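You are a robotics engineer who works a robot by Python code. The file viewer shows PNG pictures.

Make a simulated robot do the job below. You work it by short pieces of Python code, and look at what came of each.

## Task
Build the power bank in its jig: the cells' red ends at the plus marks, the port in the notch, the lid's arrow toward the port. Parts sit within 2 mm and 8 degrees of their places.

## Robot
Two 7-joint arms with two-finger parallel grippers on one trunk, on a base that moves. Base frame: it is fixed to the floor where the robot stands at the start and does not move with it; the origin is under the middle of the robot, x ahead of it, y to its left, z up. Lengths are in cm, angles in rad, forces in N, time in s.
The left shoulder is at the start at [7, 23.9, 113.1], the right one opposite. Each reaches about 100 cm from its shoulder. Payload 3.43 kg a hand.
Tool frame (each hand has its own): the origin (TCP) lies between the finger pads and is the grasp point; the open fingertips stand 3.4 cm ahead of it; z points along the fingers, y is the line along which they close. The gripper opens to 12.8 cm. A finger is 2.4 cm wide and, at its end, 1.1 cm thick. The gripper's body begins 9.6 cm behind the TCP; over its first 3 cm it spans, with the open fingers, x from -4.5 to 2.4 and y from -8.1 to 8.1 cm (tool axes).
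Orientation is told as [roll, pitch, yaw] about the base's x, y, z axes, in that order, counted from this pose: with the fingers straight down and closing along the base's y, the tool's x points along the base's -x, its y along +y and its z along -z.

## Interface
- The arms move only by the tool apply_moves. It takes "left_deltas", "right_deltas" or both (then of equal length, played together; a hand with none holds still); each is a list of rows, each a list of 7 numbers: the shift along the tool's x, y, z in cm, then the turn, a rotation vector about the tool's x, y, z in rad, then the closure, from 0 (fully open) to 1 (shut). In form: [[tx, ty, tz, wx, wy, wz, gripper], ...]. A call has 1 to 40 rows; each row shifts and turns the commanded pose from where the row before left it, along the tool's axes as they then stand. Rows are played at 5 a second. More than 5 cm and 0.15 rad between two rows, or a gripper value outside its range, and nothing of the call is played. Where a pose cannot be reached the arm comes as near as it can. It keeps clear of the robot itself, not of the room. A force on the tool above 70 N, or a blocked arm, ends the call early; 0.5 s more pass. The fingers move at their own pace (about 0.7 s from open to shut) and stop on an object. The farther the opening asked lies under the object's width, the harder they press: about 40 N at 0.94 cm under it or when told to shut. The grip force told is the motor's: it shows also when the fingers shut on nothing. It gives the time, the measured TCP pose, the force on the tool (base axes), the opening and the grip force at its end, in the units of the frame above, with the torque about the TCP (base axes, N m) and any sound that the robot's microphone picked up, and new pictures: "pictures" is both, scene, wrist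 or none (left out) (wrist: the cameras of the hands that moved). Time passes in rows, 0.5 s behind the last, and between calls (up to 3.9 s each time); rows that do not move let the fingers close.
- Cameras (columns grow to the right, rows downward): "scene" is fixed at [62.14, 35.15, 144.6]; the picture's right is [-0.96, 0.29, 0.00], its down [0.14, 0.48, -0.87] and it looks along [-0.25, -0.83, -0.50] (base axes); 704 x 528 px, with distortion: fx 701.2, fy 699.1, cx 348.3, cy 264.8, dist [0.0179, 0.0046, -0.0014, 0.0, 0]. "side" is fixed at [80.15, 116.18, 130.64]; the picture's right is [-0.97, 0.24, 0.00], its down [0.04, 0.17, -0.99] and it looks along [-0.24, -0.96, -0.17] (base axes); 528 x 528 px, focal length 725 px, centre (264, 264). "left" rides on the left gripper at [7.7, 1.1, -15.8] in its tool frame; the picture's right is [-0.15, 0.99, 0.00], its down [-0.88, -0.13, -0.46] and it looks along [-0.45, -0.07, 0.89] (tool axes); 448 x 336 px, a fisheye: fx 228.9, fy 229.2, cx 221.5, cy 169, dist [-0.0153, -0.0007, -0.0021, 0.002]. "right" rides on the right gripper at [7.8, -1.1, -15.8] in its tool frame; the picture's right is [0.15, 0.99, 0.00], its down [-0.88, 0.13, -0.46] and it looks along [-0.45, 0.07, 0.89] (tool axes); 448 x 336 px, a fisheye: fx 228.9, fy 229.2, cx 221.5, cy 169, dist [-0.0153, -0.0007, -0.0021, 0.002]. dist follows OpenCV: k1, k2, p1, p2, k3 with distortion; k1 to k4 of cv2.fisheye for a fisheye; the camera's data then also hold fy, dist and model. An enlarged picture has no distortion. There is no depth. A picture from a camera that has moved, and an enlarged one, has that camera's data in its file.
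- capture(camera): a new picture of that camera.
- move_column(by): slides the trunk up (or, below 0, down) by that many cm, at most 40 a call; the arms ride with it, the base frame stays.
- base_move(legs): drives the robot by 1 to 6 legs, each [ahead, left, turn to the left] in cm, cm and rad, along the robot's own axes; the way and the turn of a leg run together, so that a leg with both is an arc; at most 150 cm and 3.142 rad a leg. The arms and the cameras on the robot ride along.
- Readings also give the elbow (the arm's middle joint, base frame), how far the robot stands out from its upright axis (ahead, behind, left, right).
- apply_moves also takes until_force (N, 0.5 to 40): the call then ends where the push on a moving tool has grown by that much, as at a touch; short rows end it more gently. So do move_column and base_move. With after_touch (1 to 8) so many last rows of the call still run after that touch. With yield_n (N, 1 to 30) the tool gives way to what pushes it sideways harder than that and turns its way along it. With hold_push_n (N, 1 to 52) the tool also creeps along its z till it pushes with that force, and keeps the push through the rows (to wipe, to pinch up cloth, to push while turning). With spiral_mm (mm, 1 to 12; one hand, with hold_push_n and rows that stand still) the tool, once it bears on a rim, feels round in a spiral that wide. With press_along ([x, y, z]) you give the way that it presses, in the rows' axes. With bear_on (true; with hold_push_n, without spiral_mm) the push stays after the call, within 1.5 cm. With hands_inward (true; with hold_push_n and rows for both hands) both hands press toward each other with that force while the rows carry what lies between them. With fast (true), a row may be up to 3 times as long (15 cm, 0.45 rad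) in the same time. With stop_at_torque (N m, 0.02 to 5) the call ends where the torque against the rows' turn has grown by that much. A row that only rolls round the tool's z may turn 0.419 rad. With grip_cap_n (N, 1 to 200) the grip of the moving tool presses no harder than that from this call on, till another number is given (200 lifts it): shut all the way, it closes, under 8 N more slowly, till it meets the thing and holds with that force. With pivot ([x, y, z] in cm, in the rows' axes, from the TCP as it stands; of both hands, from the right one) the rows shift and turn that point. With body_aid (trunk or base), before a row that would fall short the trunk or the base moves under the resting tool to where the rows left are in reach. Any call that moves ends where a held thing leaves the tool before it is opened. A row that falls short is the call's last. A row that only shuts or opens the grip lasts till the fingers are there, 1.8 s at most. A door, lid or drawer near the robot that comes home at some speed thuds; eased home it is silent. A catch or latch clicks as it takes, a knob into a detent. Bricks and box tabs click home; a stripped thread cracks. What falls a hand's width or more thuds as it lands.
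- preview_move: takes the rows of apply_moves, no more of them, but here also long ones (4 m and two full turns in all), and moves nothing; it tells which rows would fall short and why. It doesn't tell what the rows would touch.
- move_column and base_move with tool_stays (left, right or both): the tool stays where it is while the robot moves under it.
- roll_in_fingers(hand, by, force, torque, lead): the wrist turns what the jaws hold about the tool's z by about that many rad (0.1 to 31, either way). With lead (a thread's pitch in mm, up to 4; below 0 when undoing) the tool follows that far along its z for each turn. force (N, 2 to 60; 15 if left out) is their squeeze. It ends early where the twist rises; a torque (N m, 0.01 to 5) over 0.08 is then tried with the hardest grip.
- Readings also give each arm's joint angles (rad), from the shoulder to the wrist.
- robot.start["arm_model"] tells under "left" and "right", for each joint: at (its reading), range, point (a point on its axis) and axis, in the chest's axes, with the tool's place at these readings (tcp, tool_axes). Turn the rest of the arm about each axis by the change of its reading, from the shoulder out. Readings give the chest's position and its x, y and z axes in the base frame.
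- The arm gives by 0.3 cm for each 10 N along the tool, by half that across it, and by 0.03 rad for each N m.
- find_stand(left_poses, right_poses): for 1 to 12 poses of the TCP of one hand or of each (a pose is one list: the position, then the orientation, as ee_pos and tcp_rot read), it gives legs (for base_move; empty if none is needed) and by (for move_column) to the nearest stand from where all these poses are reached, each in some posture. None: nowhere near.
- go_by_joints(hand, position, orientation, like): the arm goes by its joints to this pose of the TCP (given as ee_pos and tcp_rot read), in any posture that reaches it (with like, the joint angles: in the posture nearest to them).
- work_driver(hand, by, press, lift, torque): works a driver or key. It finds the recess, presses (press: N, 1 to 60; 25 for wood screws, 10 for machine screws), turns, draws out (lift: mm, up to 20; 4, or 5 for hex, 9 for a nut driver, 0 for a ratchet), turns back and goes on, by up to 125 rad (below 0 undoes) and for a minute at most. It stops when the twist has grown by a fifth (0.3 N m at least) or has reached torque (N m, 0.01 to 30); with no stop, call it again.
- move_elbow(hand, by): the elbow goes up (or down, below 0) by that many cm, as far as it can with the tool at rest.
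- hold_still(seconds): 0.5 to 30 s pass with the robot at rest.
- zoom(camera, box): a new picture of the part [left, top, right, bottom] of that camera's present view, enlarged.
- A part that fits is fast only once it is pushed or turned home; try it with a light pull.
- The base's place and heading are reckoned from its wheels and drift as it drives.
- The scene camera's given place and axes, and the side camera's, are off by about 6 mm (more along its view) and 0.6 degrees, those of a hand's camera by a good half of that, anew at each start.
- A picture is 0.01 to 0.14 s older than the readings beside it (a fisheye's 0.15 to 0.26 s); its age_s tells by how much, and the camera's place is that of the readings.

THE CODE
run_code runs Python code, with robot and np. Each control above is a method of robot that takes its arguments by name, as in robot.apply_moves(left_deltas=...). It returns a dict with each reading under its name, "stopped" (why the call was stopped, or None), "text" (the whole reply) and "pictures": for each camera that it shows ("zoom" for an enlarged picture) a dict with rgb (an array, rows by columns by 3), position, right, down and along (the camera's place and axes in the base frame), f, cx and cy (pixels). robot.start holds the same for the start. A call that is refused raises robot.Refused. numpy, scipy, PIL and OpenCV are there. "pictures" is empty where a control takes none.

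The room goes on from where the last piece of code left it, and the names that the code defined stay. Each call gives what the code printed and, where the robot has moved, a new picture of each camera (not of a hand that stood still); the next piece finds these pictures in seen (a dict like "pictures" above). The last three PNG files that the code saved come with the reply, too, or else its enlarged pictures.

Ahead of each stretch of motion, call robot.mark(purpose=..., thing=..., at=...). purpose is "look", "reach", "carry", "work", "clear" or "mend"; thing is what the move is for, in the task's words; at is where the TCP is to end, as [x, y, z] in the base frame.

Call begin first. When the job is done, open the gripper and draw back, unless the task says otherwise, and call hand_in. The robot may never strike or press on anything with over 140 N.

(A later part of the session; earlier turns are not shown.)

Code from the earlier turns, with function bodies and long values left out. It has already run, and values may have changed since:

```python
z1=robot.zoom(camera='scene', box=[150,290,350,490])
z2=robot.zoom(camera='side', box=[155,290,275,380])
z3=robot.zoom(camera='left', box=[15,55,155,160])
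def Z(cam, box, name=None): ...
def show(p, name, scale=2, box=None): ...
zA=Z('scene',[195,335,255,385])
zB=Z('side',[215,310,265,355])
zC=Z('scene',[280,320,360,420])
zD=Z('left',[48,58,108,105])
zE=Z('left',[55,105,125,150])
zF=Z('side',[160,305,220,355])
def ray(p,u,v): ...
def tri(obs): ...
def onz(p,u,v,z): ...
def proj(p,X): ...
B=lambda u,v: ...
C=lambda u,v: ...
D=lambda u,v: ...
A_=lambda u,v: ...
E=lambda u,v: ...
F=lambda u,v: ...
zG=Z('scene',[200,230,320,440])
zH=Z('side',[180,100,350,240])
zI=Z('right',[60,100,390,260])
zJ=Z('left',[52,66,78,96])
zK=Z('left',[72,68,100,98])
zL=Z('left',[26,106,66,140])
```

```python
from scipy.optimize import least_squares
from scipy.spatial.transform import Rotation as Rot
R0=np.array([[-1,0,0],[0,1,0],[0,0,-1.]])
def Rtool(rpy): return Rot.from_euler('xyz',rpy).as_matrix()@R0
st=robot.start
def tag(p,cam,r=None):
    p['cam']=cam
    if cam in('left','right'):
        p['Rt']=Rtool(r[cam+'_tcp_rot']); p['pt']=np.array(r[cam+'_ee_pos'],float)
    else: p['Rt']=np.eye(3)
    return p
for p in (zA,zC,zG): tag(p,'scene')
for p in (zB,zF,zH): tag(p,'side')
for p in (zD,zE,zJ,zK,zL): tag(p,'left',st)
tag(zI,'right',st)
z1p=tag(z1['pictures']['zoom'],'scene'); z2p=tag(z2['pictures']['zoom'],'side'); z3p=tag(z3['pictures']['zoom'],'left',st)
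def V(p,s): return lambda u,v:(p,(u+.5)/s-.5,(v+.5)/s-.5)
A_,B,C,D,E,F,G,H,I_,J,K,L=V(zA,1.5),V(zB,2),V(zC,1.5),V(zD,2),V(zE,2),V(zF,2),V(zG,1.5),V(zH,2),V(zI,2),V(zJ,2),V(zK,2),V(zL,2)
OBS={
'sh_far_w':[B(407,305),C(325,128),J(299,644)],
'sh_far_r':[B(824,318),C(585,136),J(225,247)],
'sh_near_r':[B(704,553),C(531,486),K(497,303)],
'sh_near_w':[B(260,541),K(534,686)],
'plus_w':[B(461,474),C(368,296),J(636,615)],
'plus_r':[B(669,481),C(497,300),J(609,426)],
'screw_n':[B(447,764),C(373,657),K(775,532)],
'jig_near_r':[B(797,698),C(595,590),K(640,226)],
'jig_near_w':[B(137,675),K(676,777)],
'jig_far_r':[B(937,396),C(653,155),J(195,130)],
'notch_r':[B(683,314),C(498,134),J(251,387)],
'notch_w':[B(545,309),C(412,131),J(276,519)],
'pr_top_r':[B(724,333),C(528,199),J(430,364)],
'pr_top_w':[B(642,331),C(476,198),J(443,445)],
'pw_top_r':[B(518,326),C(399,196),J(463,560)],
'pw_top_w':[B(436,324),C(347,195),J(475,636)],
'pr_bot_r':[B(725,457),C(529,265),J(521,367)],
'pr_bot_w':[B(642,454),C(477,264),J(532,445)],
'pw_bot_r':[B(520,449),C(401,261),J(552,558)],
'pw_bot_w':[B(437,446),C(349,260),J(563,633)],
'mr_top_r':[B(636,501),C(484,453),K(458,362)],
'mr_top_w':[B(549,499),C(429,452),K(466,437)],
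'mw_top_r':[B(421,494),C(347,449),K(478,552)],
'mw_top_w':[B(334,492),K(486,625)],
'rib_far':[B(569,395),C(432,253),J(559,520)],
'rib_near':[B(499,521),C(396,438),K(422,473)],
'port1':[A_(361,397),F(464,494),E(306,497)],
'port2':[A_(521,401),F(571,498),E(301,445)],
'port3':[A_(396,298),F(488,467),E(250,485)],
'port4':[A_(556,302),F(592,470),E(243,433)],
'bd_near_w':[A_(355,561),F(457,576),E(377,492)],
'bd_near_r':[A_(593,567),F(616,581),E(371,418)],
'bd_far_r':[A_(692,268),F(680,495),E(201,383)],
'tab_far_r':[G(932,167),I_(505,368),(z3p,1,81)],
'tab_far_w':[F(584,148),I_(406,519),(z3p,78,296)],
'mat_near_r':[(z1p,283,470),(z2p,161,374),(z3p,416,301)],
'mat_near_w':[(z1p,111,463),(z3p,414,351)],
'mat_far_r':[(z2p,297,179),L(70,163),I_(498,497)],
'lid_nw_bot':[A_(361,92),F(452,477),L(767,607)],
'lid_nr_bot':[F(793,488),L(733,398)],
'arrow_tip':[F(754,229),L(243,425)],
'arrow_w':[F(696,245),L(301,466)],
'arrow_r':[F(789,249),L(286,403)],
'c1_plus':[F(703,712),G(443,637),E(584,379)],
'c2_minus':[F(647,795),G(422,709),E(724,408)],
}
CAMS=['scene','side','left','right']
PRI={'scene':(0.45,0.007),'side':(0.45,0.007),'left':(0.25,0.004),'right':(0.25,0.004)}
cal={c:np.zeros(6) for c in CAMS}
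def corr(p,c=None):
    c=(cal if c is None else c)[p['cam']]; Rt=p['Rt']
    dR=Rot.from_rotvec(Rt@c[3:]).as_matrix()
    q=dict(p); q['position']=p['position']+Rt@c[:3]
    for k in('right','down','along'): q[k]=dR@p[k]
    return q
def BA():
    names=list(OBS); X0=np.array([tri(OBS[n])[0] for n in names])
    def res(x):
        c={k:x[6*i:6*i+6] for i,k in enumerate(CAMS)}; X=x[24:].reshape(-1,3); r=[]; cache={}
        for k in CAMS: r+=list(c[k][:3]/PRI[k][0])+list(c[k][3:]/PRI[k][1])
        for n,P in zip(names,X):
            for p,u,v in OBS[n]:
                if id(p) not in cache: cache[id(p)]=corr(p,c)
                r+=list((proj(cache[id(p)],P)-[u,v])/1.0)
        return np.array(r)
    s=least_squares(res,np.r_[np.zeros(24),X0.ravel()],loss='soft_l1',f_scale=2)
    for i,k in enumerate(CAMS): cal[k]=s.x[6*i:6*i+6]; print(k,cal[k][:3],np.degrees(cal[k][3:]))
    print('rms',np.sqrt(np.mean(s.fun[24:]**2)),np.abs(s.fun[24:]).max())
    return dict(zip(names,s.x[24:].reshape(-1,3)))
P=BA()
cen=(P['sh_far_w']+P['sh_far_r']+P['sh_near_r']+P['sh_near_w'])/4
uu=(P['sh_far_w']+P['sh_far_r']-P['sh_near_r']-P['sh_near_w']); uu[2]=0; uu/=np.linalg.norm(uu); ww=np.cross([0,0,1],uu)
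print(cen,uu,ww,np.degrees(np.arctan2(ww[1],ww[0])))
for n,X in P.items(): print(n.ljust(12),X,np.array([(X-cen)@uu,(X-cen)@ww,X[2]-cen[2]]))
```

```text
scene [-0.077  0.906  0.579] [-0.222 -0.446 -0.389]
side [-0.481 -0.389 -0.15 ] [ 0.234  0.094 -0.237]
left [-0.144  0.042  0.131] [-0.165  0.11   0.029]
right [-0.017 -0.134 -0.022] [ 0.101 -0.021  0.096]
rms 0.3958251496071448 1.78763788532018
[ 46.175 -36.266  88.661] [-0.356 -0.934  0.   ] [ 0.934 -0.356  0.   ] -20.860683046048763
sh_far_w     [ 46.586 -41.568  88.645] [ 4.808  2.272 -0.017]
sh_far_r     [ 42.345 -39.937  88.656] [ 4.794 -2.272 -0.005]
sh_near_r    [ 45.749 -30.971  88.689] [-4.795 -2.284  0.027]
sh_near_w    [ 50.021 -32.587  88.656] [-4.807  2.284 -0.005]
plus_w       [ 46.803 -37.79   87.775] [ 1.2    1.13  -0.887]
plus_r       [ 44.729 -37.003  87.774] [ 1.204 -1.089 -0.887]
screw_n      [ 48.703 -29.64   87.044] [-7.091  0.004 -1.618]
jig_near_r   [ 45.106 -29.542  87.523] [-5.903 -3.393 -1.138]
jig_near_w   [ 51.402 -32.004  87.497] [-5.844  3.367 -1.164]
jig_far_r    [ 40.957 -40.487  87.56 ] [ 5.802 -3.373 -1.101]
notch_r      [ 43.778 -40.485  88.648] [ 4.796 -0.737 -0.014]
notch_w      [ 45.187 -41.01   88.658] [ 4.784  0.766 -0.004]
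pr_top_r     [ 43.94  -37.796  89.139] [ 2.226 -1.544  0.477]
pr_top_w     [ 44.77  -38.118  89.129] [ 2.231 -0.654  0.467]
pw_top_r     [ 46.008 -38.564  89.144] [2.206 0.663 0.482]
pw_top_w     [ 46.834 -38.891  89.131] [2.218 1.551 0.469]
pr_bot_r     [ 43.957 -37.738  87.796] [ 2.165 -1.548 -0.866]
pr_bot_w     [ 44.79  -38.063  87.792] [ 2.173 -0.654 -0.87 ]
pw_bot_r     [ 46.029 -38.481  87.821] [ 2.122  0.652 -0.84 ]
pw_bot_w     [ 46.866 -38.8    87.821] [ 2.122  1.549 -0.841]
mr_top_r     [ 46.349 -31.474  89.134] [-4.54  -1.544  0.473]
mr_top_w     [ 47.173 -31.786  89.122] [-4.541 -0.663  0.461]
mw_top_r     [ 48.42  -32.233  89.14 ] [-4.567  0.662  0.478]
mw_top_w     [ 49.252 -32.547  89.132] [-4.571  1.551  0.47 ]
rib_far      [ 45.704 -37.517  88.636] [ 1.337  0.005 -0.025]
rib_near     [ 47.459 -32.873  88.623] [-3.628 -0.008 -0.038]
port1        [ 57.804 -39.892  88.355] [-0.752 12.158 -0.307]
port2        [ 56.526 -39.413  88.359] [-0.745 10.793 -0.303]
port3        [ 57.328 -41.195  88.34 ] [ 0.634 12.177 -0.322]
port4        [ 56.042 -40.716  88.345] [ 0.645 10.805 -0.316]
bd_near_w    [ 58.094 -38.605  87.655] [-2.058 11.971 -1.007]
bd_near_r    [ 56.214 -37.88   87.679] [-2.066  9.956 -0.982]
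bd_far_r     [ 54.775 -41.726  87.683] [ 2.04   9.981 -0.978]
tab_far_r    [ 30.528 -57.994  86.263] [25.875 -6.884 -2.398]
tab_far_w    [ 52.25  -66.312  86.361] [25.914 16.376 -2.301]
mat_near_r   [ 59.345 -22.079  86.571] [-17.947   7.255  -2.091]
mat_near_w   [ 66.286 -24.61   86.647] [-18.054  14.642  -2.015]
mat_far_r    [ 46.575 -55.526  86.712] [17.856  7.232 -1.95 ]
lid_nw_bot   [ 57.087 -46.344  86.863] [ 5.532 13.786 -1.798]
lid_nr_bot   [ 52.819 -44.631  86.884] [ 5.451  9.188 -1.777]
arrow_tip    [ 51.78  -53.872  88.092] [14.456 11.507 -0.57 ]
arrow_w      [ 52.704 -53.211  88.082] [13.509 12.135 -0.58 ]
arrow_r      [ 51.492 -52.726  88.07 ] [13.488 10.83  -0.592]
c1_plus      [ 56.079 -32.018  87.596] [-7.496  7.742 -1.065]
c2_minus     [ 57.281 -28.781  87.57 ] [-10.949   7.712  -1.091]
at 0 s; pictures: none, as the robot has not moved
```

```python
def uw(X): X=np.array(X); return np.array([(X-cen)@uu,(X-cen)@ww,X[2]-cen[2]])
def onzc(o,z): return onz(corr(o[0]),o[1],o[2],z)
for pt in [(343,285),(420,326),(498,367),(412,142)]:
    print('floor',pt,uw(onzc(I_(*pt),0)))
zM=Z('right',[160,80,290,235]); tag(zM,'right',st)
zN=Z('left',[0,0,200,200]); tag(zN,'left',st)
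zO=Z('side',[0,280,260,528]); tag(zO,'side')
show(zM,'a.png',2); show(zN,'b.png',2); show(zO,'c.png',2)
```

```text
floor (343, 285) [ 50.234  16.981 -88.661]
floor (420, 326) [ 25.857  16.814 -88.661]
floor (498, 367) [ -0.878  16.485 -88.661]
floor (412, 142) [ 49.595 -22.93  -88.661]
2.68 times; it has an f, cx and cy of its own {'f': 612.4, 'cx': 212.8, 'cy': 260.0} (448, 448, 3)
0.83 times; it has an f, cx and cy of its own {'f': 190.1, 'cx': 407.5, 'cy': 407.5} (448, 448, 3)
2.03 times; it has an f, cx and cy of its own {'f': 1473.0, 'cx': 536.1, 'cy': -8.1} (528, 528, 3)
at 0 s; pictures: a.png, b.png, c.png
```

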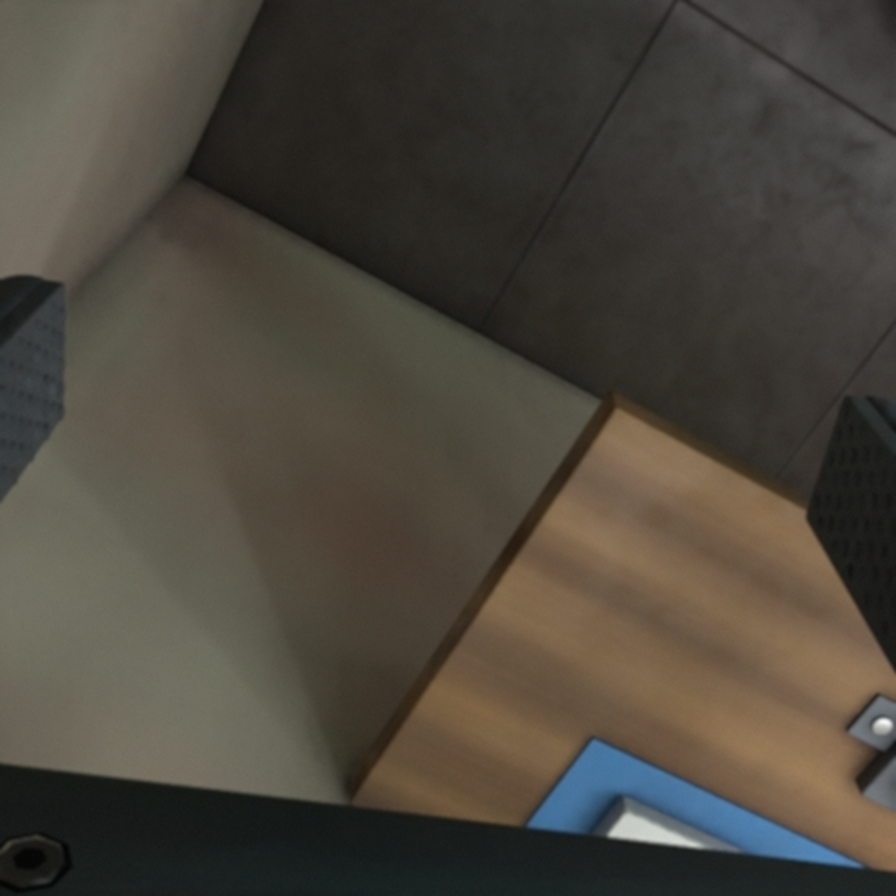

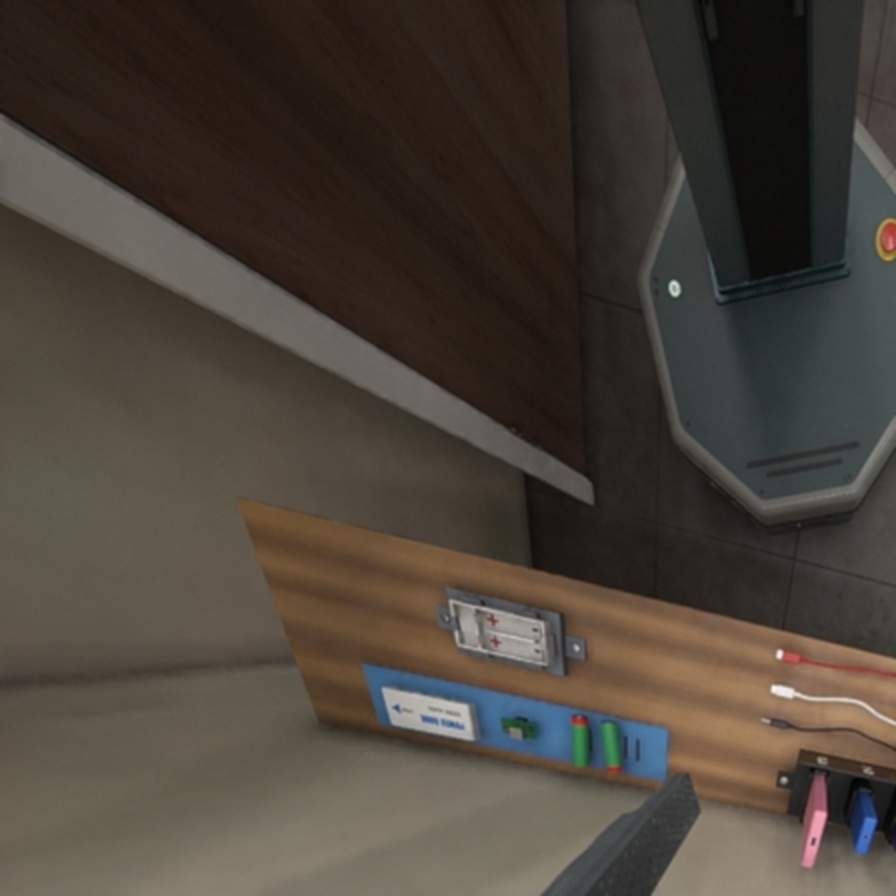

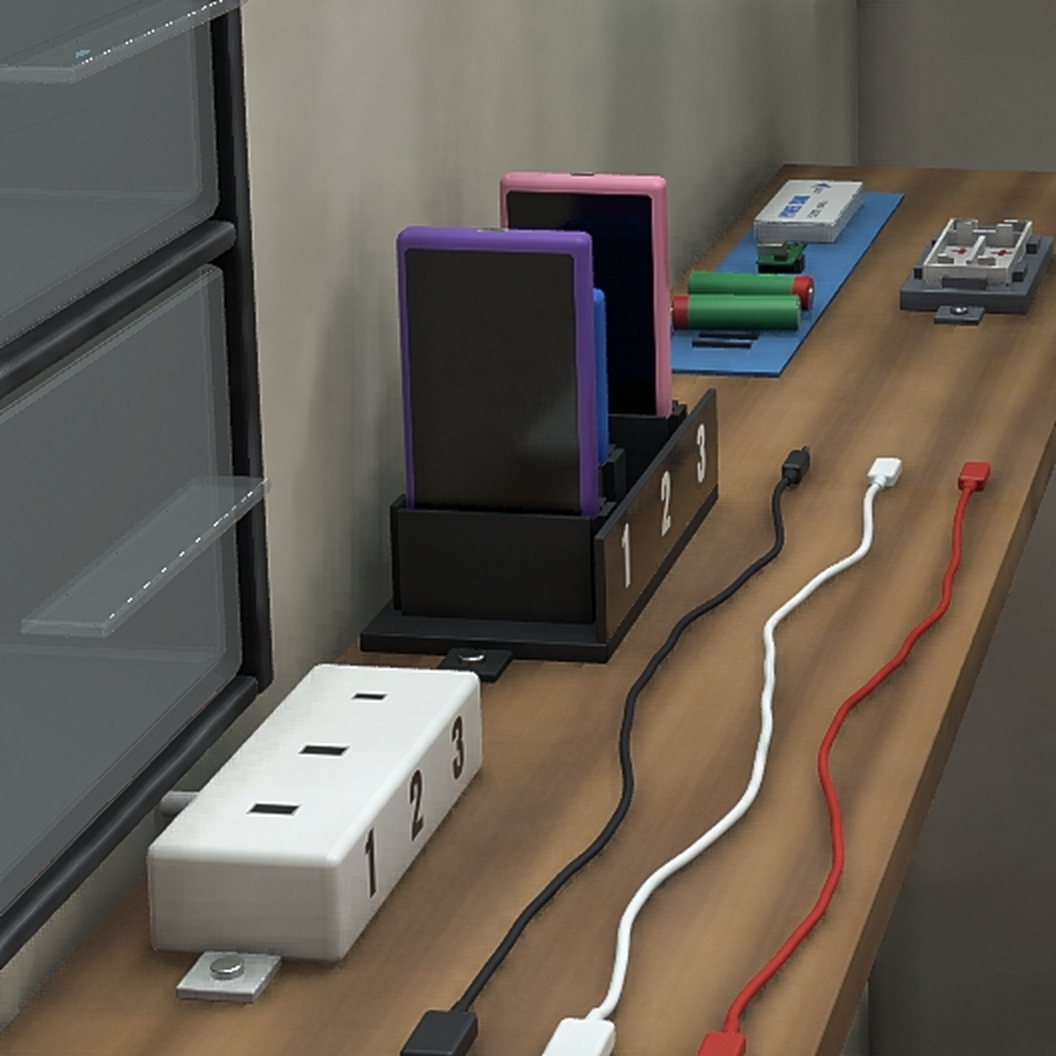

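```python
zc=87.58
for n,o in [('c1 +end',E(584,383)),('c1 -end',E(593,615)),('c2 -end',E(724,408)),('c2 +end',E(756,642))]:
    print(n,uw(onzc(o,zc)))
for n,o in [('c1 +end',G(440,637)),('c1 -end',G(250,628)),('c2 -end',G(422,709)),('c2 +end',G(220,717))]:
    print(n,uw(onzc(o,zc)))
for n,o in [('rail a',E(636,443)),('rail a',E(640,552)),('rail b',E(808,480)),('rail b',E(808,587)),('rail c',E(865,491)),('rail c',E(864,598))]:
    print(n,uw(onzc(o,86.95)))
# gripper features in tool frame
def intool(o,axis,val):
    p=corr(o[0]); O,d=ray(p,o[1],o[2]); O=p['Rt'].T@(O-p['pt']); d=p['Rt'].T@d
    return O+d*(val-O[axis])/d[axis]
M=V(zM,2)
print('body',intool(I_(85,487),2,-9.6),intool(I_(830,572),2,-9.6))
for o in [M(65,284),M(65,412),M(844,396),M(806,515)]: print('tip',intool(o,2,3.4))
def W(u,w,z): return cen+u*uu+w*ww+np.array([0,0,z])
yaw0=np.arctan2(ww[1],ww[0])
last=st
def pose(r=None):
    r=r or last; return np.array(r['right_ee_pos'],float),Rtool(r['right_tcp_rot'])
def torows(p,R,seq):
    rows=[]
    for q,Q,g in seq:
        rows.append([*map(float,R.T@(q-p)),*map(float,Rot.from_matrix(R.T@Q).as_rotvec()),float(g)]); p,R=q,Q
    return rows
Ry=lambda y:Rtool([0,0,y])
seq=[(W(4,3,15),Ry(yaw0),.5),(W(-11.3,10.3,8),Ry(yaw0+.1),.8),(W(-11.3,10.3,2),Ry(yaw0+.1),.8),(W(-11.3,9,8),Ry(yaw0+.1),.8),(W(-2,1.1,8),Ry(yaw0-np.pi/2),.8),(W(-2,1.1,3.5),Ry(yaw0-np.pi/2),.8),(W(-2,1.1,8),Ry(yaw0-np.pi/2),.8),
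(W(-7.5,10.3,8),Ry(yaw0),.8),(W(-7.5,10.3,2),Ry(yaw0),.8),(W(-7.5,9,8),Ry(yaw0),.8),(W(-0.5,-2,8),Rot.from_rotvec(uu*0.3).as_matrix()@Ry(yaw0+np.pi/2),.8),(W(-0.5,-2,3.5),Rot.from_rotvec(uu*0.3).as_matrix()@Ry(yaw0+np.pi/2),.8)]
print(seq[-1][1][:,2]@ww)
r=robot.preview_move(right_deltas=torows(*pose(),seq)); print(r['text']); print(r.keys())
```

```text
c1 +end [-7.465  7.87  -1.081]
c1 -end [-7.348 14.28  -1.081]
c2 -end [-10.944   7.747  -1.081]
c2 +end [-11.648  14.114  -1.081]
c1 +end [-7.495  7.872 -1.081]
c1 -end [-7.413 14.287 -1.081]
c2 -end [-10.948   7.737  -1.081]
c2 +end [-11.686  14.095  -1.081]
rail a [-8.363  9.414 -1.711]
rail a [-8.336 12.454 -1.711]
rail b [-12.774   9.441  -1.711]
rail b [-12.764  12.477  -1.711]
rail c [-14.253   9.416  -1.711]
rail c [-14.258  12.465  -1.711]
body [ 2.174 -6.386 -9.6  ] [ 2.193  6.908 -9.6  ]
tip [ 1.154 -6.278  3.4  ]
tip [-1.09  -6.251  3.4  ]
tip [1.119 6.75  3.4  ]
tip [-1.156  6.759  3.4  ]
0.2955202066613396
right hand would fall short: row 2, 3, 4, 5, 6, 7, 8, 9, 10, 11, 12 (row 2: joint 2, 6 at its end (1 is at the shoulder); short by 16.7 cm and 0.087 rad; another posture of the arm reaches the last pose; with body_aid the robot looks for a place from which the rows are in reach)
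dict_keys(['stopped', 'text', 'right hand would fall short', 'pictures'])
at 0 s; pictures: scene, side
```

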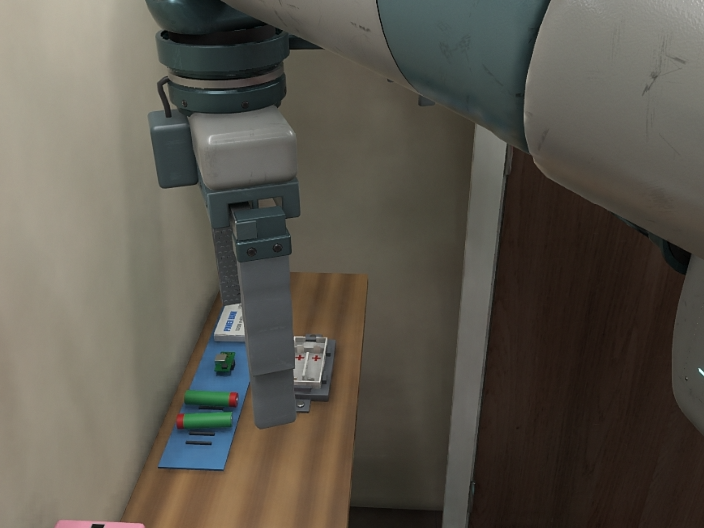

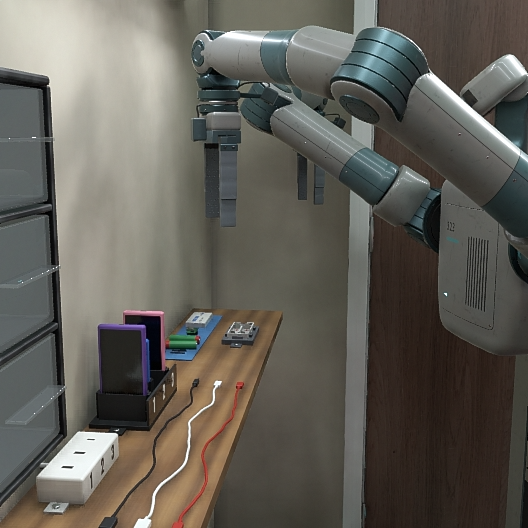

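```python
AM=st['arm_model']
def FK(q,hand='right',r=None,dz=0,full=False):
    r=r or last; m=AM[hand]; Rm=np.eye(3); t=np.zeros(3); pts=[]; axs=[]
    for i in range(7):
        a=np.array(m['axis'][i]); a=a/np.linalg.norm(a); pt=np.array(m['point'][i])
        pts.append(Rm@pt+t); axs.append(Rm@a)
        Ri=Rot.from_rotvec(a*(q[i]-m['at'][i])).as_matrix()
        t=Rm@(pt-Ri@pt)+t; Rm=Rm@Ri
    Rc=np.array(r['chest axes']).T; pc=np.array(r['chest position'])+[0,0,dz]
    p=Rc@(Rm@np.array(m['tcp'])+t)+pc; R=Rc@Rm@np.array(m['tool_axes']).T
    if full: return p,R,np.array(pts)@Rc.T+pc,np.array(axs)@Rc.T
    return p,R
print(FK(st['right_joint angles']))
rng=np.array(AM['right']['range'])
def IK(p,R,q0,q2=None,dz=0):
    def f(q):
        a,b=FK(q,dz=dz); e=np.r_[a-p,30*Rot.from_matrix(b.T@R).as_rotvec(),0.01*(q-q0)]
        return np.r_[e,30*(q[1]-q2)] if q2 is not None else e
    s=least_squares(f,q0); return s.x,np.linalg.norm(s.fun[:6])
for idx in (0,2,5,11):
    print('pose',idx); q=np.array(st['right_joint angles'])
    for q2 in(-0.4,-0.2,0,0.2,0.4,0.6,0.8):
        q,e=IK(seq[idx][0],seq[idx][1],q,q2); print(q,round(e,2),FK(q,full=True)[2][3])
print(robot.find_stand(right_poses=[[*map(float,p),*map(float,Rot.from_matrix(R@R0).as_euler('xyz'))] for p,R,g in seq])['text'])
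```

```text
(array([ 20.758, -66.646, 116.614]), array([[-1.   ,  0.001,  0.003],
       [ 0.001,  1.   , -0.001],
       [-0.003, -0.001, -1.   ]]))
pose 0
[ 1.561 -0.4    1.139  2.037  1.378  1.955  1.833] 0.0 [ 47.508  -9.944 114.059]
[ 1.274 -0.2    0.751  2.037  1.514  2.372  1.771] 0.0 [ 48.148 -17.569 102.96 ]
[ 1.126 -0.     0.516  2.037  1.641  2.678  1.774] 0.0 [ 46.779 -25.509  97.252]
[1.036 0.2   0.331 2.036 1.916 2.945 1.947] 0.0 [ 44.392 -33.45   94.47 ]
[0.983 0.4   0.164 2.037 0.819 3.247 0.756] 0.0 [ 41.326 -41.072  94.025]
[ 0.965  0.6   -0.004  2.037  1.413  3.477  1.258] 0.0 [ 37.802 -48.075  95.649]
[ 0.992  0.8   -0.199  2.036  1.557  3.725  1.306] 0.0 [ 33.991 -54.178  99.194]
pose 2
[ 1.006 -0.4    0.649  1.797  2.058  2.27   2.44 ] 0.0 [42.247 -9.03  93.762]
[ 0.889 -0.2    0.373  1.797  2.416  2.496  2.696] 0.0 [ 41.574 -16.551  88.852]
[ 0.835 -0.     0.15   1.796  2.919  2.615  3.112] 0.0 [ 40.808 -24.385  86.755]
[ 0.826  0.2   -0.06   1.796  3.494  2.599  3.604] 0.0 [ 39.992 -32.217  87.028]
[ 0.863  0.4   -0.284  1.796  3.949  2.458  3.972] 0.0 [ 39.157 -39.737  89.594]
[ 0.966  0.6   -0.565  1.796  4.266  2.233  4.189] 0.0 [ 38.331 -46.645  94.698]
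[ 1.235  0.8   -1.042  1.796  4.54   1.893  4.312] 0.0 [ 37.503 -52.664 104.15 ]
pose 5
[ 1.026 -0.4    0.778  2.162  1.752  2.284  3.588] 0.0 [42.589 -9.323 94.172]
[ 0.867 -0.2    0.525  2.162  1.948  2.582  3.718] 0.0 [ 40.958 -16.99   87.87 ]
[ 0.775 -0.     0.337  2.162  2.345  2.813  4.062] 0.0 [ 39.044 -24.976  84.644]
[0.722 0.2   0.173 2.161 3.281 2.903 4.95 ] 0.0 [ 36.975 -32.96   83.819]
[0.703 0.4   0.015 2.161 4.055 2.77  5.677] 0.0 [ 34.855 -40.626  85.123]
[ 0.719  0.6   -0.156  2.161  4.362  2.552  5.935] 0.0 [ 32.772 -47.668  88.408]
[ 0.789  0.8   -0.37   2.161  4.521  2.306  6.04 ] 0.0 [ 30.803 -53.805  93.648]
pose 11
[ 0.913 -0.4    0.704  2.477  1.964  2.294  0.407] 0.0 [40.276 -9.16  90.444]
[ 0.771 -0.2    0.494  2.477  2.139  2.556  0.613] 0.0 [ 38.398 -16.903  84.759]
[ 0.683 -0.     0.334  2.477  2.5    2.753  1.   ] 0.0 [ 36.291 -24.967  81.808]
[0.628 0.2   0.196 2.476 3.192 2.831 1.716] 0.0 [ 34.068 -33.03   81.122]
[0.601 0.4   0.064 2.476 3.832 2.738 2.38 ] 0.0 [ 31.831 -40.771  82.476]
[ 0.603  0.6   -0.076  2.476  4.146  2.553  2.718] 0.0 [ 29.674 -47.882  85.71 ]
[ 0.645  0.8   -0.244  2.476  4.3    2.335  2.898] 0.0 [ 27.683 -54.079  90.708]
legs: []
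by: 0.0
at 0 s; pictures: scene, side
```

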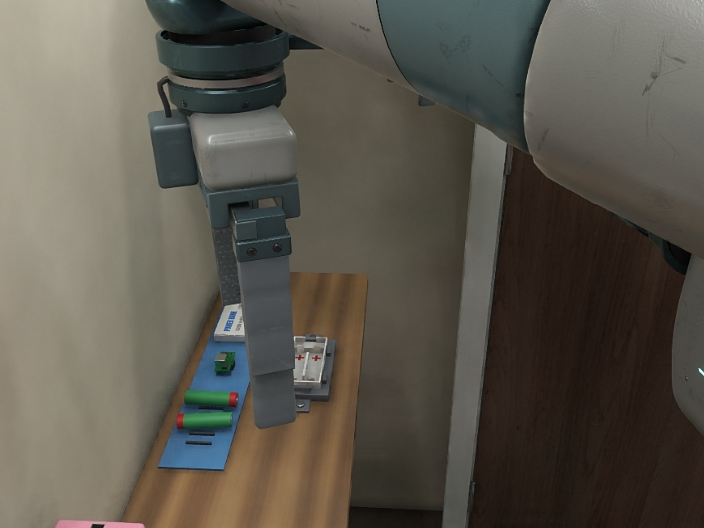

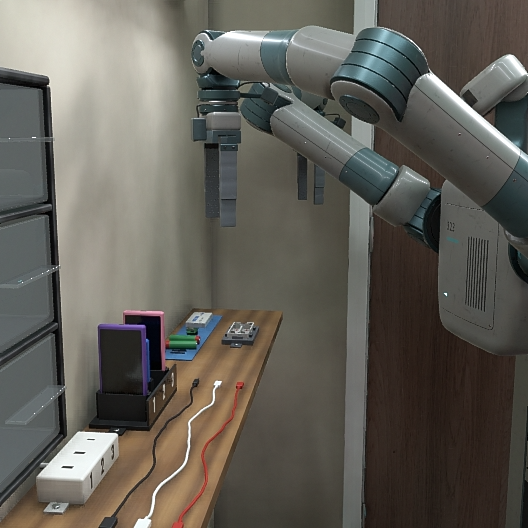

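```python
def IK3(p,R,q0,q3,dz=0):
    def f(q):
        a,b=FK(q,dz=dz); return np.r_[a-p,30*Rot.from_matrix(b.T@R).as_rotvec(),0.01*(q-q0),30*(q[2]-q3)]
    s=least_squares(f,q0); return s.x,np.linalg.norm(s.fun[:6])
for name,(p_,R_) in [('start',pose())]+[(i,seq[i][:2]) for i in (0,2,5,11)]:
    print('pose',name); q=np.array(st['right_joint angles'])
    for q3 in(1.2,1.6,2.0,2.2,2.4,2.56,3.14,3.72,4.0,4.3,4.6,4.9):
        q,e=IK3(p_,R_,q,q3); qq=(q+np.pi)%(2*np.pi)-np.pi
        print(qq,round(e,2),FK(q,full=True)[2][3],'ok' if np.all((qq>rng[:,0])&(qq<rng[:,1])) else '')
```

```text
pose start
[2.196 0.268 1.2   1.816 0.946 1.579 0.941] 0.0 [ 39.024 -38.182 137.779] ok
[2.683 0.185 1.6   1.816 0.493 1.175 1.399] 0.0 [ 25.345 -34.971 150.289] ok
[-3.11   0.298  2.     1.816 -0.173  1.074  2.069] 0.0 [  6.996 -39.31  153.213] 
[-2.848  0.442  2.2    1.816 -0.536  1.198  2.435] 0.0 [ -2.162 -44.61  149.647] 
[-2.542  0.676  2.4    1.816 -0.87   1.481  2.773] 0.0 [ -9.198 -52.409 140.935] 
[-2.066  1.08   2.557  1.814 -1.185  2.022  3.098] 0.13 [ -8.199 -62.52  124.353] 
[-2.112  1.569  3.139  1.66  -1.392  2.661 -2.943] 6.2 [  8.495 -66.732 115.958] 
[-2.066  2.06  -2.559  1.813 -1.687 -3.004 -2.851] 0.19 [ 24.494 -62.553 106.7  ] 
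[-2.729  1.792 -2.283  1.815 -1.452  2.856 -2.867] 0.0 [ 11.652 -66.228 107.558] 
[-3.131  1.742 -1.983  1.815 -1.427  2.743 -2.911] 0.0 [  8.242 -66.615 108.774] 
[ 2.784  1.725 -1.683  1.815 -1.408  2.667 -2.939] 0.0 [  6.039 -66.719 109.793] 
[ 2.422  1.727 -1.383  1.815 -1.389  2.599 -2.963] 0.0 [  4.104 -66.706 110.855] 
pose 0
[ 1.608 -0.419  1.2    2.037  1.358  1.897  1.846] 0.0 [ 47.189  -9.262 115.805] 
[ 1.929 -0.469  1.6    2.037  1.225  1.548  1.947] 0.0 [ 44.086  -7.441 126.937] 
[ 2.249 -0.401  2.     2.037  1.045  1.213  2.104] 0.0 [ 39.366  -9.909 137.508] ok
[ 2.401 -0.317  2.2    2.037  0.908  1.043  2.231] 0.0 [ 36.317 -13.042 142.466] ok
[ 2.544 -0.194  2.4    2.037  0.703  0.877  2.425] 0.0 [ 32.771 -17.822 146.858] ok
[ 2.647 -0.062  2.56   2.037  0.459  0.764  2.66 ] 0.0 [ 29.64  -23.022 149.542] ok
[ 2.847  0.593  3.14   2.036 -0.746  0.906 -2.455] 0.0 [ 20.34  -47.843 146.142] 
[ 2.649  1.052 -2.563  2.036 -1.152  1.394 -2.08 ] 0.0 [ 20.074 -60.209 131.896] ok
[ 2.462  1.149 -2.283  2.036 -1.222  1.541 -2.021] 0.0 [ 20.978 -61.966 127.162] ok
[ 2.236  1.204 -1.983  2.036 -1.272  1.661 -1.98 ] 0.0 [ 21.974 -62.812 123.272] ok
[ 1.997  1.226 -1.683  2.036 -1.311  1.764 -1.951] 0.0 [ 22.98  -63.124 120.003] ok
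[ 1.755  1.223 -1.383  2.036 -1.346  1.862 -1.926] 0.0 [ 24.071 -63.082 116.918] ok
pose 2
[ 1.338 -0.621  1.2    1.797  1.708  1.838  2.284] 0.0 [ 42.772  -1.43  105.809] 
[ 1.613 -0.66   1.6    1.797  1.539  1.56   2.269] 0.0 [ 42.709  -0.218 114.514] 
[ 1.886 -0.608  2.     1.797  1.366  1.281  2.302] 0.0 [ 42.349  -1.857 123.235] 
[ 2.014 -0.545  2.2    1.797  1.258  1.132  2.345] 0.0 [ 42.038  -3.932 127.657] 
[ 2.131 -0.454  2.4    1.797  1.12   0.973  2.418] 0.0 [ 41.615  -7.102 132.024] 
[ 2.212 -0.357  2.56   1.797  0.97   0.842  2.515] 0.0 [ 41.182 -10.589 135.303] ok
[ 2.361  0.141  3.14   1.797 -0.185  0.567 -2.822] 0.0 [ 39.056 -29.931 140.935] 
[ 2.214  0.608 -2.563  1.796 -1.097  0.951 -2.11 ] 0.0 [ 37.481 -46.902 132.606] ok
[ 2.064  0.742 -2.283  1.796 -1.276  1.156 -2.015] 0.0 [ 37.177 -51.018 126.973] ok
[ 1.875  0.827 -1.983  1.796 -1.409  1.348 -1.968] 0.0 [ 37.058 -53.382 121.207] ok
[ 1.671  0.863 -1.683  1.796 -1.515  1.521 -1.949] 0.0 [ 37.077 -54.338 115.767] ok
[ 1.463  0.858 -1.383  1.796 -1.616  1.69  -1.949] 0.0 [ 37.207 -54.207 110.431] ok
pose 5
[ 1.34  -0.584  1.2    2.162  1.6    1.877 -2.744] 0.0 [ 43.576  -2.81  105.692] 
[ 1.659 -0.63   1.6    2.162  1.499  1.55  -2.737] 0.0 [ 43.297  -1.303 116.219] 
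[ 1.976 -0.568  2.     2.162  1.388  1.221 -2.695] 0.0 [ 42.074  -3.348 126.729] 
[ 2.128 -0.491  2.2    2.162  1.311  1.039 -2.649] 0.0 [ 41.02   -6.006 132.1  ] 
[ 2.269 -0.376  2.4    2.162  1.197  0.837 -2.568] 0.0 [ 39.563 -10.198 137.408] ok
[ 2.371 -0.252  2.56   2.162  1.046  0.662 -2.444] 0.0 [ 38.045 -14.96  141.307] ok
[ 2.568  0.417  3.14   2.161 -0.79   0.498 -0.718] 0.0 [ 30.873 -41.234 144.248] 
[ 2.374  0.937 -2.563  2.161 -1.337  1.096 -0.268] 0.0 [ 27.481 -57.349 130.492] ok
[ 2.189  1.052 -2.283  2.161 -1.41   1.281 -0.228] 0.0 [ 27.17  -59.881 124.9  ] ok
[ 1.964  1.119 -1.983  2.161 -1.461  1.432 -0.207] 0.0 [ 27.15  -61.126 120.084] ok
[ 1.726  1.146 -1.683  2.161 -1.502  1.56  -0.196] 0.0 [ 27.296 -61.59  115.926] ok
[ 1.485  1.142 -1.383  2.161 -1.539  1.682 -0.189] 0.0 [ 27.57  -61.528 111.941] ok
pose 11
[ 1.307 -0.647  1.2    2.477  1.843  1.81   0.22 ] 0.0 [ 41.963  -0.497 104.863] 
[ 1.647 -0.693  1.6    2.477  1.816  1.493  0.136] 0.0 [ 41.821   0.981 115.676] 
[ 1.986 -0.631  2.     2.477  1.816  1.17   0.053] 0.0 [ 40.701  -1.029 126.511] 
[ 2.149 -0.551  2.2    2.477  1.83   0.986 -0.001] 0.0 [ 39.658  -3.707 132.196] 
[ 2.304 -0.429  2.4    2.477  1.868  0.772 -0.08 ] 0.0 [ 38.135  -8.082 137.996] 
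[ 2.417 -0.292  2.56   2.477  1.942  0.573 -0.19 ] 0.0 [ 36.456 -13.264 142.409] ok
[ 2.647  0.491  3.14   2.477  1.145 -0.487  0.448] 0.0 [ 27.689 -44.113 144.797] 
[ 2.42   1.05  -2.563  2.477  1.325 -1.163  0.136] 0.0 [ 24.028 -60.178 128.447] ok
[ 2.215  1.156 -2.283  2.477  1.329 -1.328  0.093] 0.0 [ 23.759 -62.113 123.116] ok
[ 1.972  1.214 -1.983  2.477  1.327 -1.455  0.061] 0.0 [ 23.732 -62.996 118.833] ok
[ 1.719  1.237 -1.683  2.477  1.322 -1.559  0.034] 0.0 [ 23.826 -63.314 115.255] ok
[ 1.463  1.234 -1.383  2.477  1.315 -1.658  0.009] 0.0 [ 24.013 -63.271 111.852] ok
at 0 s; pictures: none, as the robot has not moved
```

```python
N=V(zN,2)
for n,o in [('frame',N(594,505)),('frame',N(590,482)),('door',N(577,290)),('door',N(567,5)),('wall',N(526,480)),('wall',N(532,568)),('base',N(640,275)),('base',N(765,525)),('I frame',I_(470,175)),('I',I_(437,145)),('I',I_(431,3)),('I wall',I_(412,142)),('I corner',I_(343,285))]:
    X=onzc(o,0); print(n,X,uw(X))
show(st['pictures']['right'],'a.png',2.5); show(st['pictures']['left'],'b.png',2.5); show(st['pictures']['side'],'c.png',2)
```

```text
frame [ 11.93 -59.15   0.  ] [ 33.579 -23.851 -88.661]
frame [  6.986 -58.202   0.   ] [ 34.454 -28.809 -88.661]
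door [-26.628 -46.9     0.   ] [ 35.862 -64.244 -88.661]
door [-60.989 -33.499   0.   ] [  35.576 -101.125  -88.661]
wall [  4.04  -75.468   0.   ] [ 51.636 -25.413 -88.661]
wall [ 23.493 -83.61    0.   ] [ 52.318  -4.336 -88.661]
base [-26.697 -31.491   0.   ] [ 21.487 -69.795 -88.661]
base [ 23.342 -12.376   0.   ] [-14.193 -29.843 -88.661]
I frame [ 12.125 -59.048   0.   ] [ 33.414 -23.705 -88.661]
I [  6.832 -68.272   0.   ] [ 43.918 -25.366 -88.661]
I [-19.72  -73.578   0.   ] [ 58.332 -48.289 -88.661]
I wall [  7.087 -74.444   0.   ] [ 49.595 -22.93  -88.661]
I corner [ 44.155 -89.254   0.   ] [ 50.234  16.981 -88.661]
at 0 s; pictures: a.png, b.png, c.png
```

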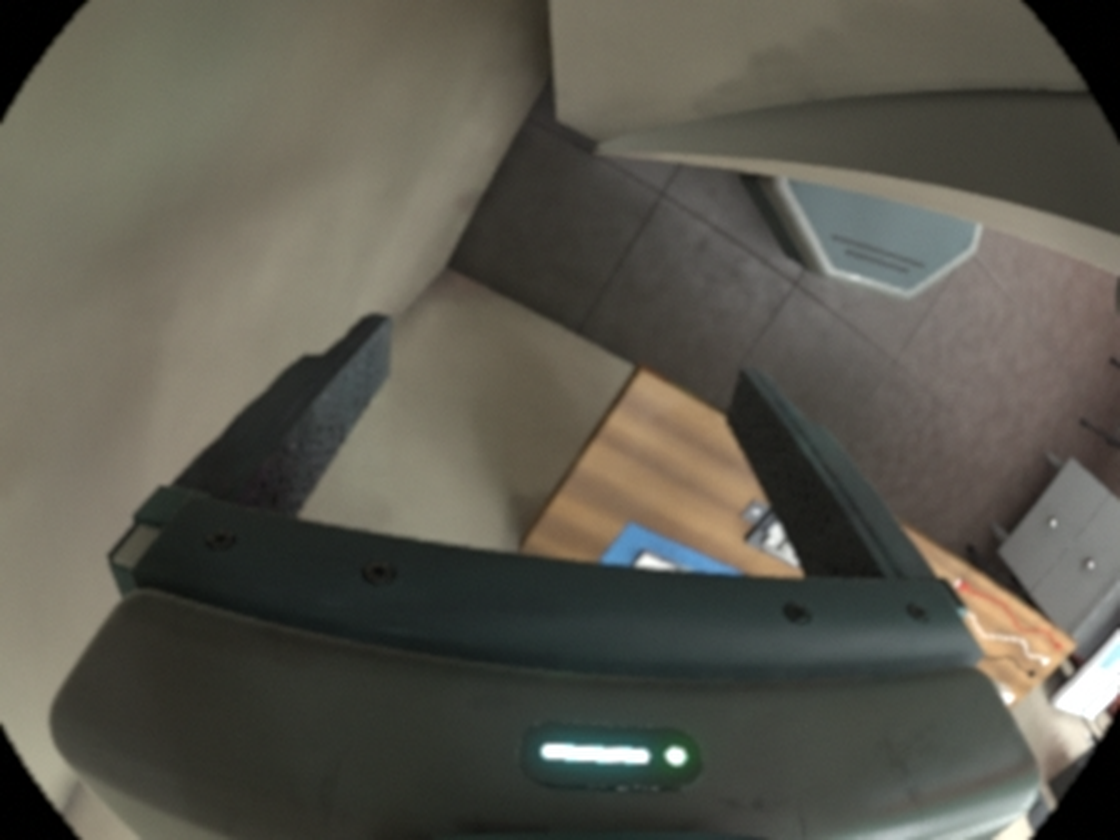

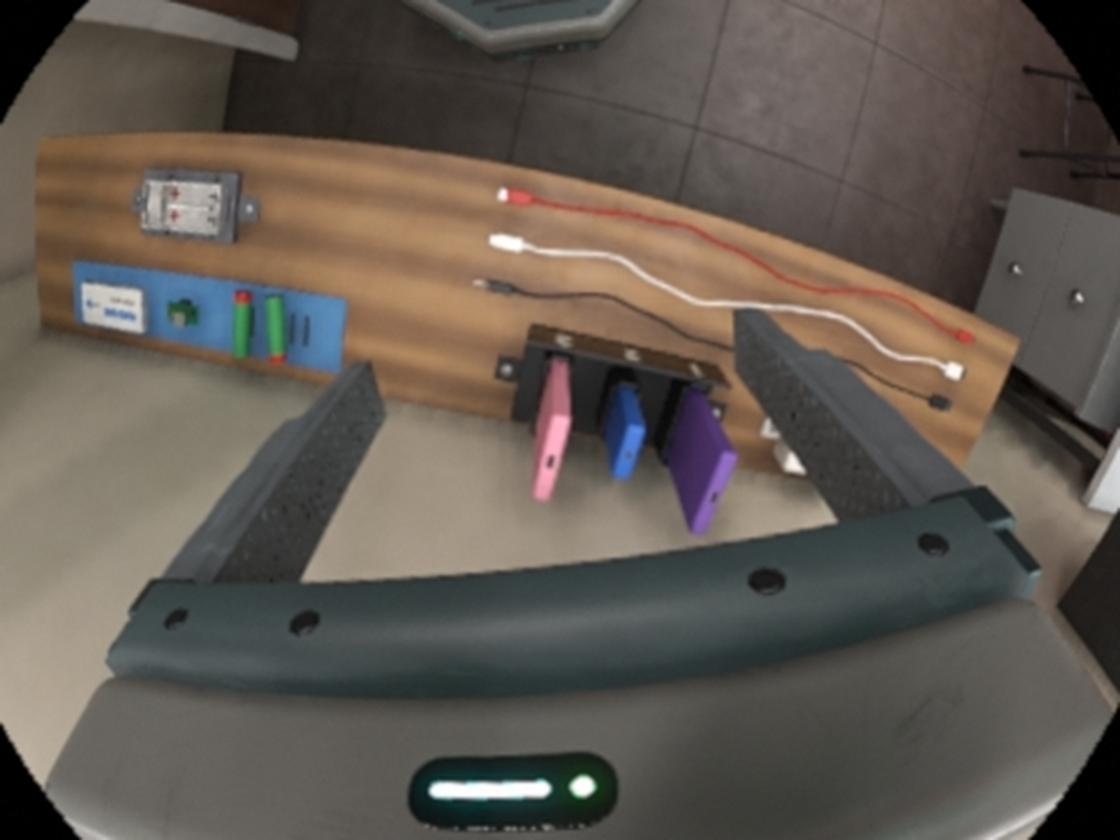

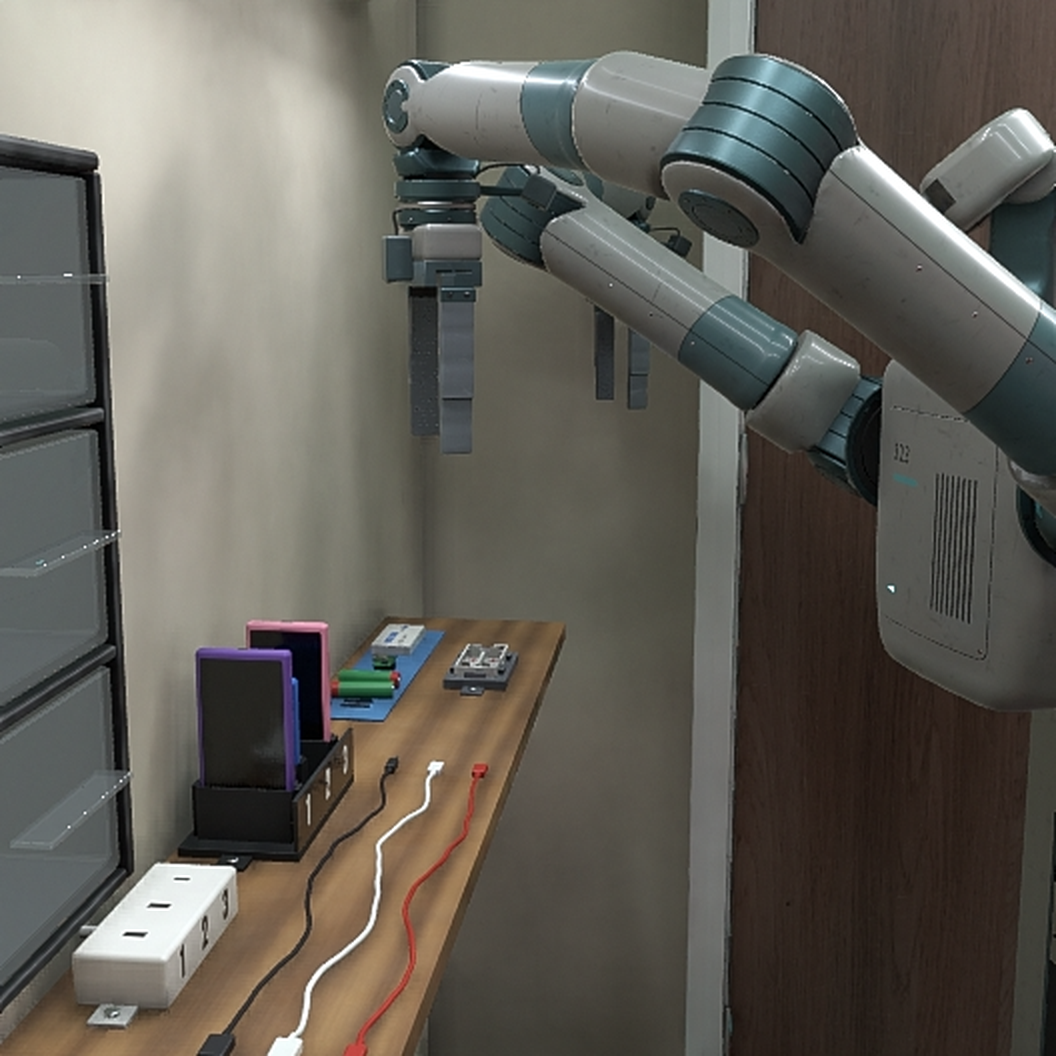

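```python
rv=lambda a,t:Rot.from_rotvec(np.array(a)*t).as_matrix()
d2r=np.pi/180
def tipto(tip,R): return tip-3.4*R[:,2],R
job={
'c2 pick':tipto(W(-11.3,11.2,-1.3),rv(uu,16*d2r)@Ry(yaw0+np.pi+.11)),
'c2 hov':tipto(W(-11.3,10,5),rv(uu,16*d2r)@Ry(yaw0+np.pi+.11)),
'c2 place':tipto(W(-1,1.1,.3),rv(ww,-16*d2r)@Ry(yaw0+np.pi/2)),
'c1 pick':tipto(W(-7.4,10.4,-1.4),Ry(yaw0)),
'c1 hov':tipto(W(-7.4,10.4,4),Ry(yaw0)),
'c1 place':tipto(W(-1,-1.1,.3),rv(uu,17*d2r)@Ry(yaw0+np.pi/2)),
'c1 place hov':tipto(W(-1,-1.1,4),rv(uu,17*d2r)@Ry(yaw0+np.pi/2)),
'bd pick':tipto(W(0,12,0),rv(uu,30*d2r)@Ry(yaw0+np.pi)),
'bd place':tipto(W(4.7,0,0),rv(ww,-30*d2r)@Ry(yaw0+np.pi/2)),
'lid pick':tipto(W(10.3,11,-1.6),Ry(yaw0)),
'lid place':tipto(W(0,0,0.3),Ry(yaw0)),
'lid hov':tipto(W(0,0,5),Ry(yaw0)),
}
print(job['c2 place'][1][:,2]@uu)
def best(p,R,dz,q0):
    out=[]
    q=q0.copy()
    for q2 in np.arange(-0.38,0.11,0.04):
        q,e=IK(p,R,q,q2,dz); qq=(q+np.pi)%(2*np.pi)-np.pi
        out.append((min((qq-rng[:,0]).min(),(rng[:,1]-qq).min())-e,qq,FK(q,dz=dz,full=True)[2][3]))
    return max(out,key=lambda t:t[0])
for dz in(20,26,32):
    print('dz',dz)
    for n,(p_,R_) in job.items():
        m,q,el=best(p_,R_,dz,np.array([.6,-.38,.7,1.8,2.2,1.8,1.])); print(' ',n.ljust(12),round(m,2),q,el)
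```

```text
0.2756373558169992
dz 20
  c2 pick      0.11 [ 0.438 -0.26   0.359  1.88   2.722  1.897 -0.236] [ 27.339 -13.993  96.648]
  c2 hov       0.02 [ 0.558 -0.38   0.463  1.991  2.528  1.985 -0.434] [ 30.717  -9.359 100.45 ]
  c2 place     -0.02 [ 0.473 -0.38   0.533  2.007  2.189  2.026  1.014] [27.798 -9.547 98.43 ]
  c1 pick      0.02 [ 0.69  -0.34   0.721  1.703  2.408  1.984  2.7  ] [ 34.933 -11.641 102.961]
  c1 hov       -0.03 [ 0.796 -0.38   0.77   1.763  2.269  2.038  2.595] [ 37.553 -10.116 106.363]
  c1 place     -0.01 [ 0.311 -0.38   0.632  2.331  2.689  2.014  1.031] [21.775 -9.797 95.354]
  c1 place hov -0.1 [ 0.397 -0.38   0.637  2.382  2.601  2.109  0.954] [24.95  -9.809 96.762]
  bd pick      0.06 [ 0.437 -0.34   0.733  2.084  2.803  1.671 -0.525] [ 26.48  -11.67   96.882]
  bd place     0.06 [ 0.38  -0.34   0.461  1.997  2.055  1.92   1.028] [ 24.762 -10.979  96.238]
  lid pick     0.18 [ 0.995 -0.22   1.325  1.691  2.121  1.723  2.148] [ 42.963 -17.638 110.638]
  lid place    -0.11 [ 0.586 -0.38   0.818  2.094  2.339  2.116  2.378] [ 31.213 -10.219 100.445]
  lid hov      -0.18 [ 0.677 -0.38   0.815  2.146  2.212  2.187  2.277] [ 34.102 -10.212 102.813]
dz 26
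  c2 pick      0.1 [ 0.39  -0.3    0.429  1.785  2.721  1.722 -0.253] [ 25.334 -12.534 102.009]
  c2 hov       0.1 [ 0.431 -0.3    0.384  1.921  2.684  1.899 -0.281] [ 26.881 -12.405 102.861]
  c2 place     0.06 [ 0.372 -0.34   0.503  1.917  2.326  1.949  1.161] [ 24.418 -11.094 102.034]
  c1 pick      0.1 [ 0.599 -0.3    0.685  1.612  2.529  1.891  2.799] [ 32.369 -13.21  106.212]
  c1 hov       0.04 [ 0.684 -0.34   0.724  1.695  2.415  1.972  2.705] [ 34.734 -11.648 108.773]
  c1 place     0.04 [ 0.171 -0.34   0.582  2.228  2.824  1.867  1.176] [ 16.532 -11.301  99.181]
  c1 place hov 0.03 [ 0.235 -0.34   0.583  2.294  2.769  1.974  1.129] [ 19.056 -11.304  99.876]
  bd pick      0.02 [ 0.399 -0.38   0.812  1.98   2.841  1.495 -0.555] [ 24.747 -10.206 102.511]
  bd place     0.1 [ 0.274 -0.26   0.387  1.895  2.211  1.903  1.218] [ 21.069 -14.074  99.762]
  lid pick     0.22 [ 0.816 -0.18   1.205  1.599  2.317  1.736  2.293] [ 38.767 -19.227 110.694]
  lid place    0.01 [ 0.492 -0.38   0.83   2.007  2.466  1.999  2.479] [ 28.022 -10.244 104.285]
  lid hov      -0.09 [ 0.563 -0.38   0.82   2.077  2.37   2.093  2.403] [ 30.464 -10.222 105.898]
dz 32
  c2 pick      0.1 [ 0.348 -0.3    0.463  1.666  2.747  1.563 -0.231] [ 23.731 -12.631 107.225]
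  c2 hov       0.1 [ 0.363 -0.3    0.405  1.827  2.729  1.746 -0.243] [ 24.343 -12.466 107.553]
  c2 place     0.12 [ 0.276 -0.26   0.427  1.804  2.48   1.884  1.336] [ 21.109 -14.189 105.747]
  c1 pick      0.12 [ 0.532 -0.26   0.66   1.495  2.623  1.773  2.883] [ 30.342 -14.818 110.279]
  c1 hov       0.1 [ 0.594 -0.3    0.689  1.602  2.533  1.876  2.803] [ 32.218 -13.22  112.093]
  c1 place     0.01 [ 0.126 -0.38   0.641  2.104  2.856  1.674  1.166] [ 14.57   -9.818 105.25 ]
  c1 place hov 0.02 [ 0.168 -0.38   0.633  2.183  2.82   1.781  1.14 ] [ 16.234  -9.798 105.614]
  bd pick      -0.03 [ 0.352 -0.38   0.848  1.854  2.888  1.335 -0.55 ] [ 22.945 -10.279 107.658]
  bd place     0.18 [ 0.212 -0.22   0.362  1.771  2.308  1.817  1.369] [ 18.721 -15.675 104.634]
  lid pick     0.27 [ 0.621 -0.1    1.014  1.481  2.566  1.737  2.501] [ 33.23  -22.377 111.207]
  lid place    0.08 [ 0.342 -0.3    0.719  1.896  2.663  1.932  2.675] [ 23.137 -13.29  106.778]
  lid hov      0.02 [ 0.475 -0.38   0.835  1.985  2.487  1.971  2.497] [ 27.435 -10.253 109.932]
at 0 s; pictures: none, as the robot has not moved
```

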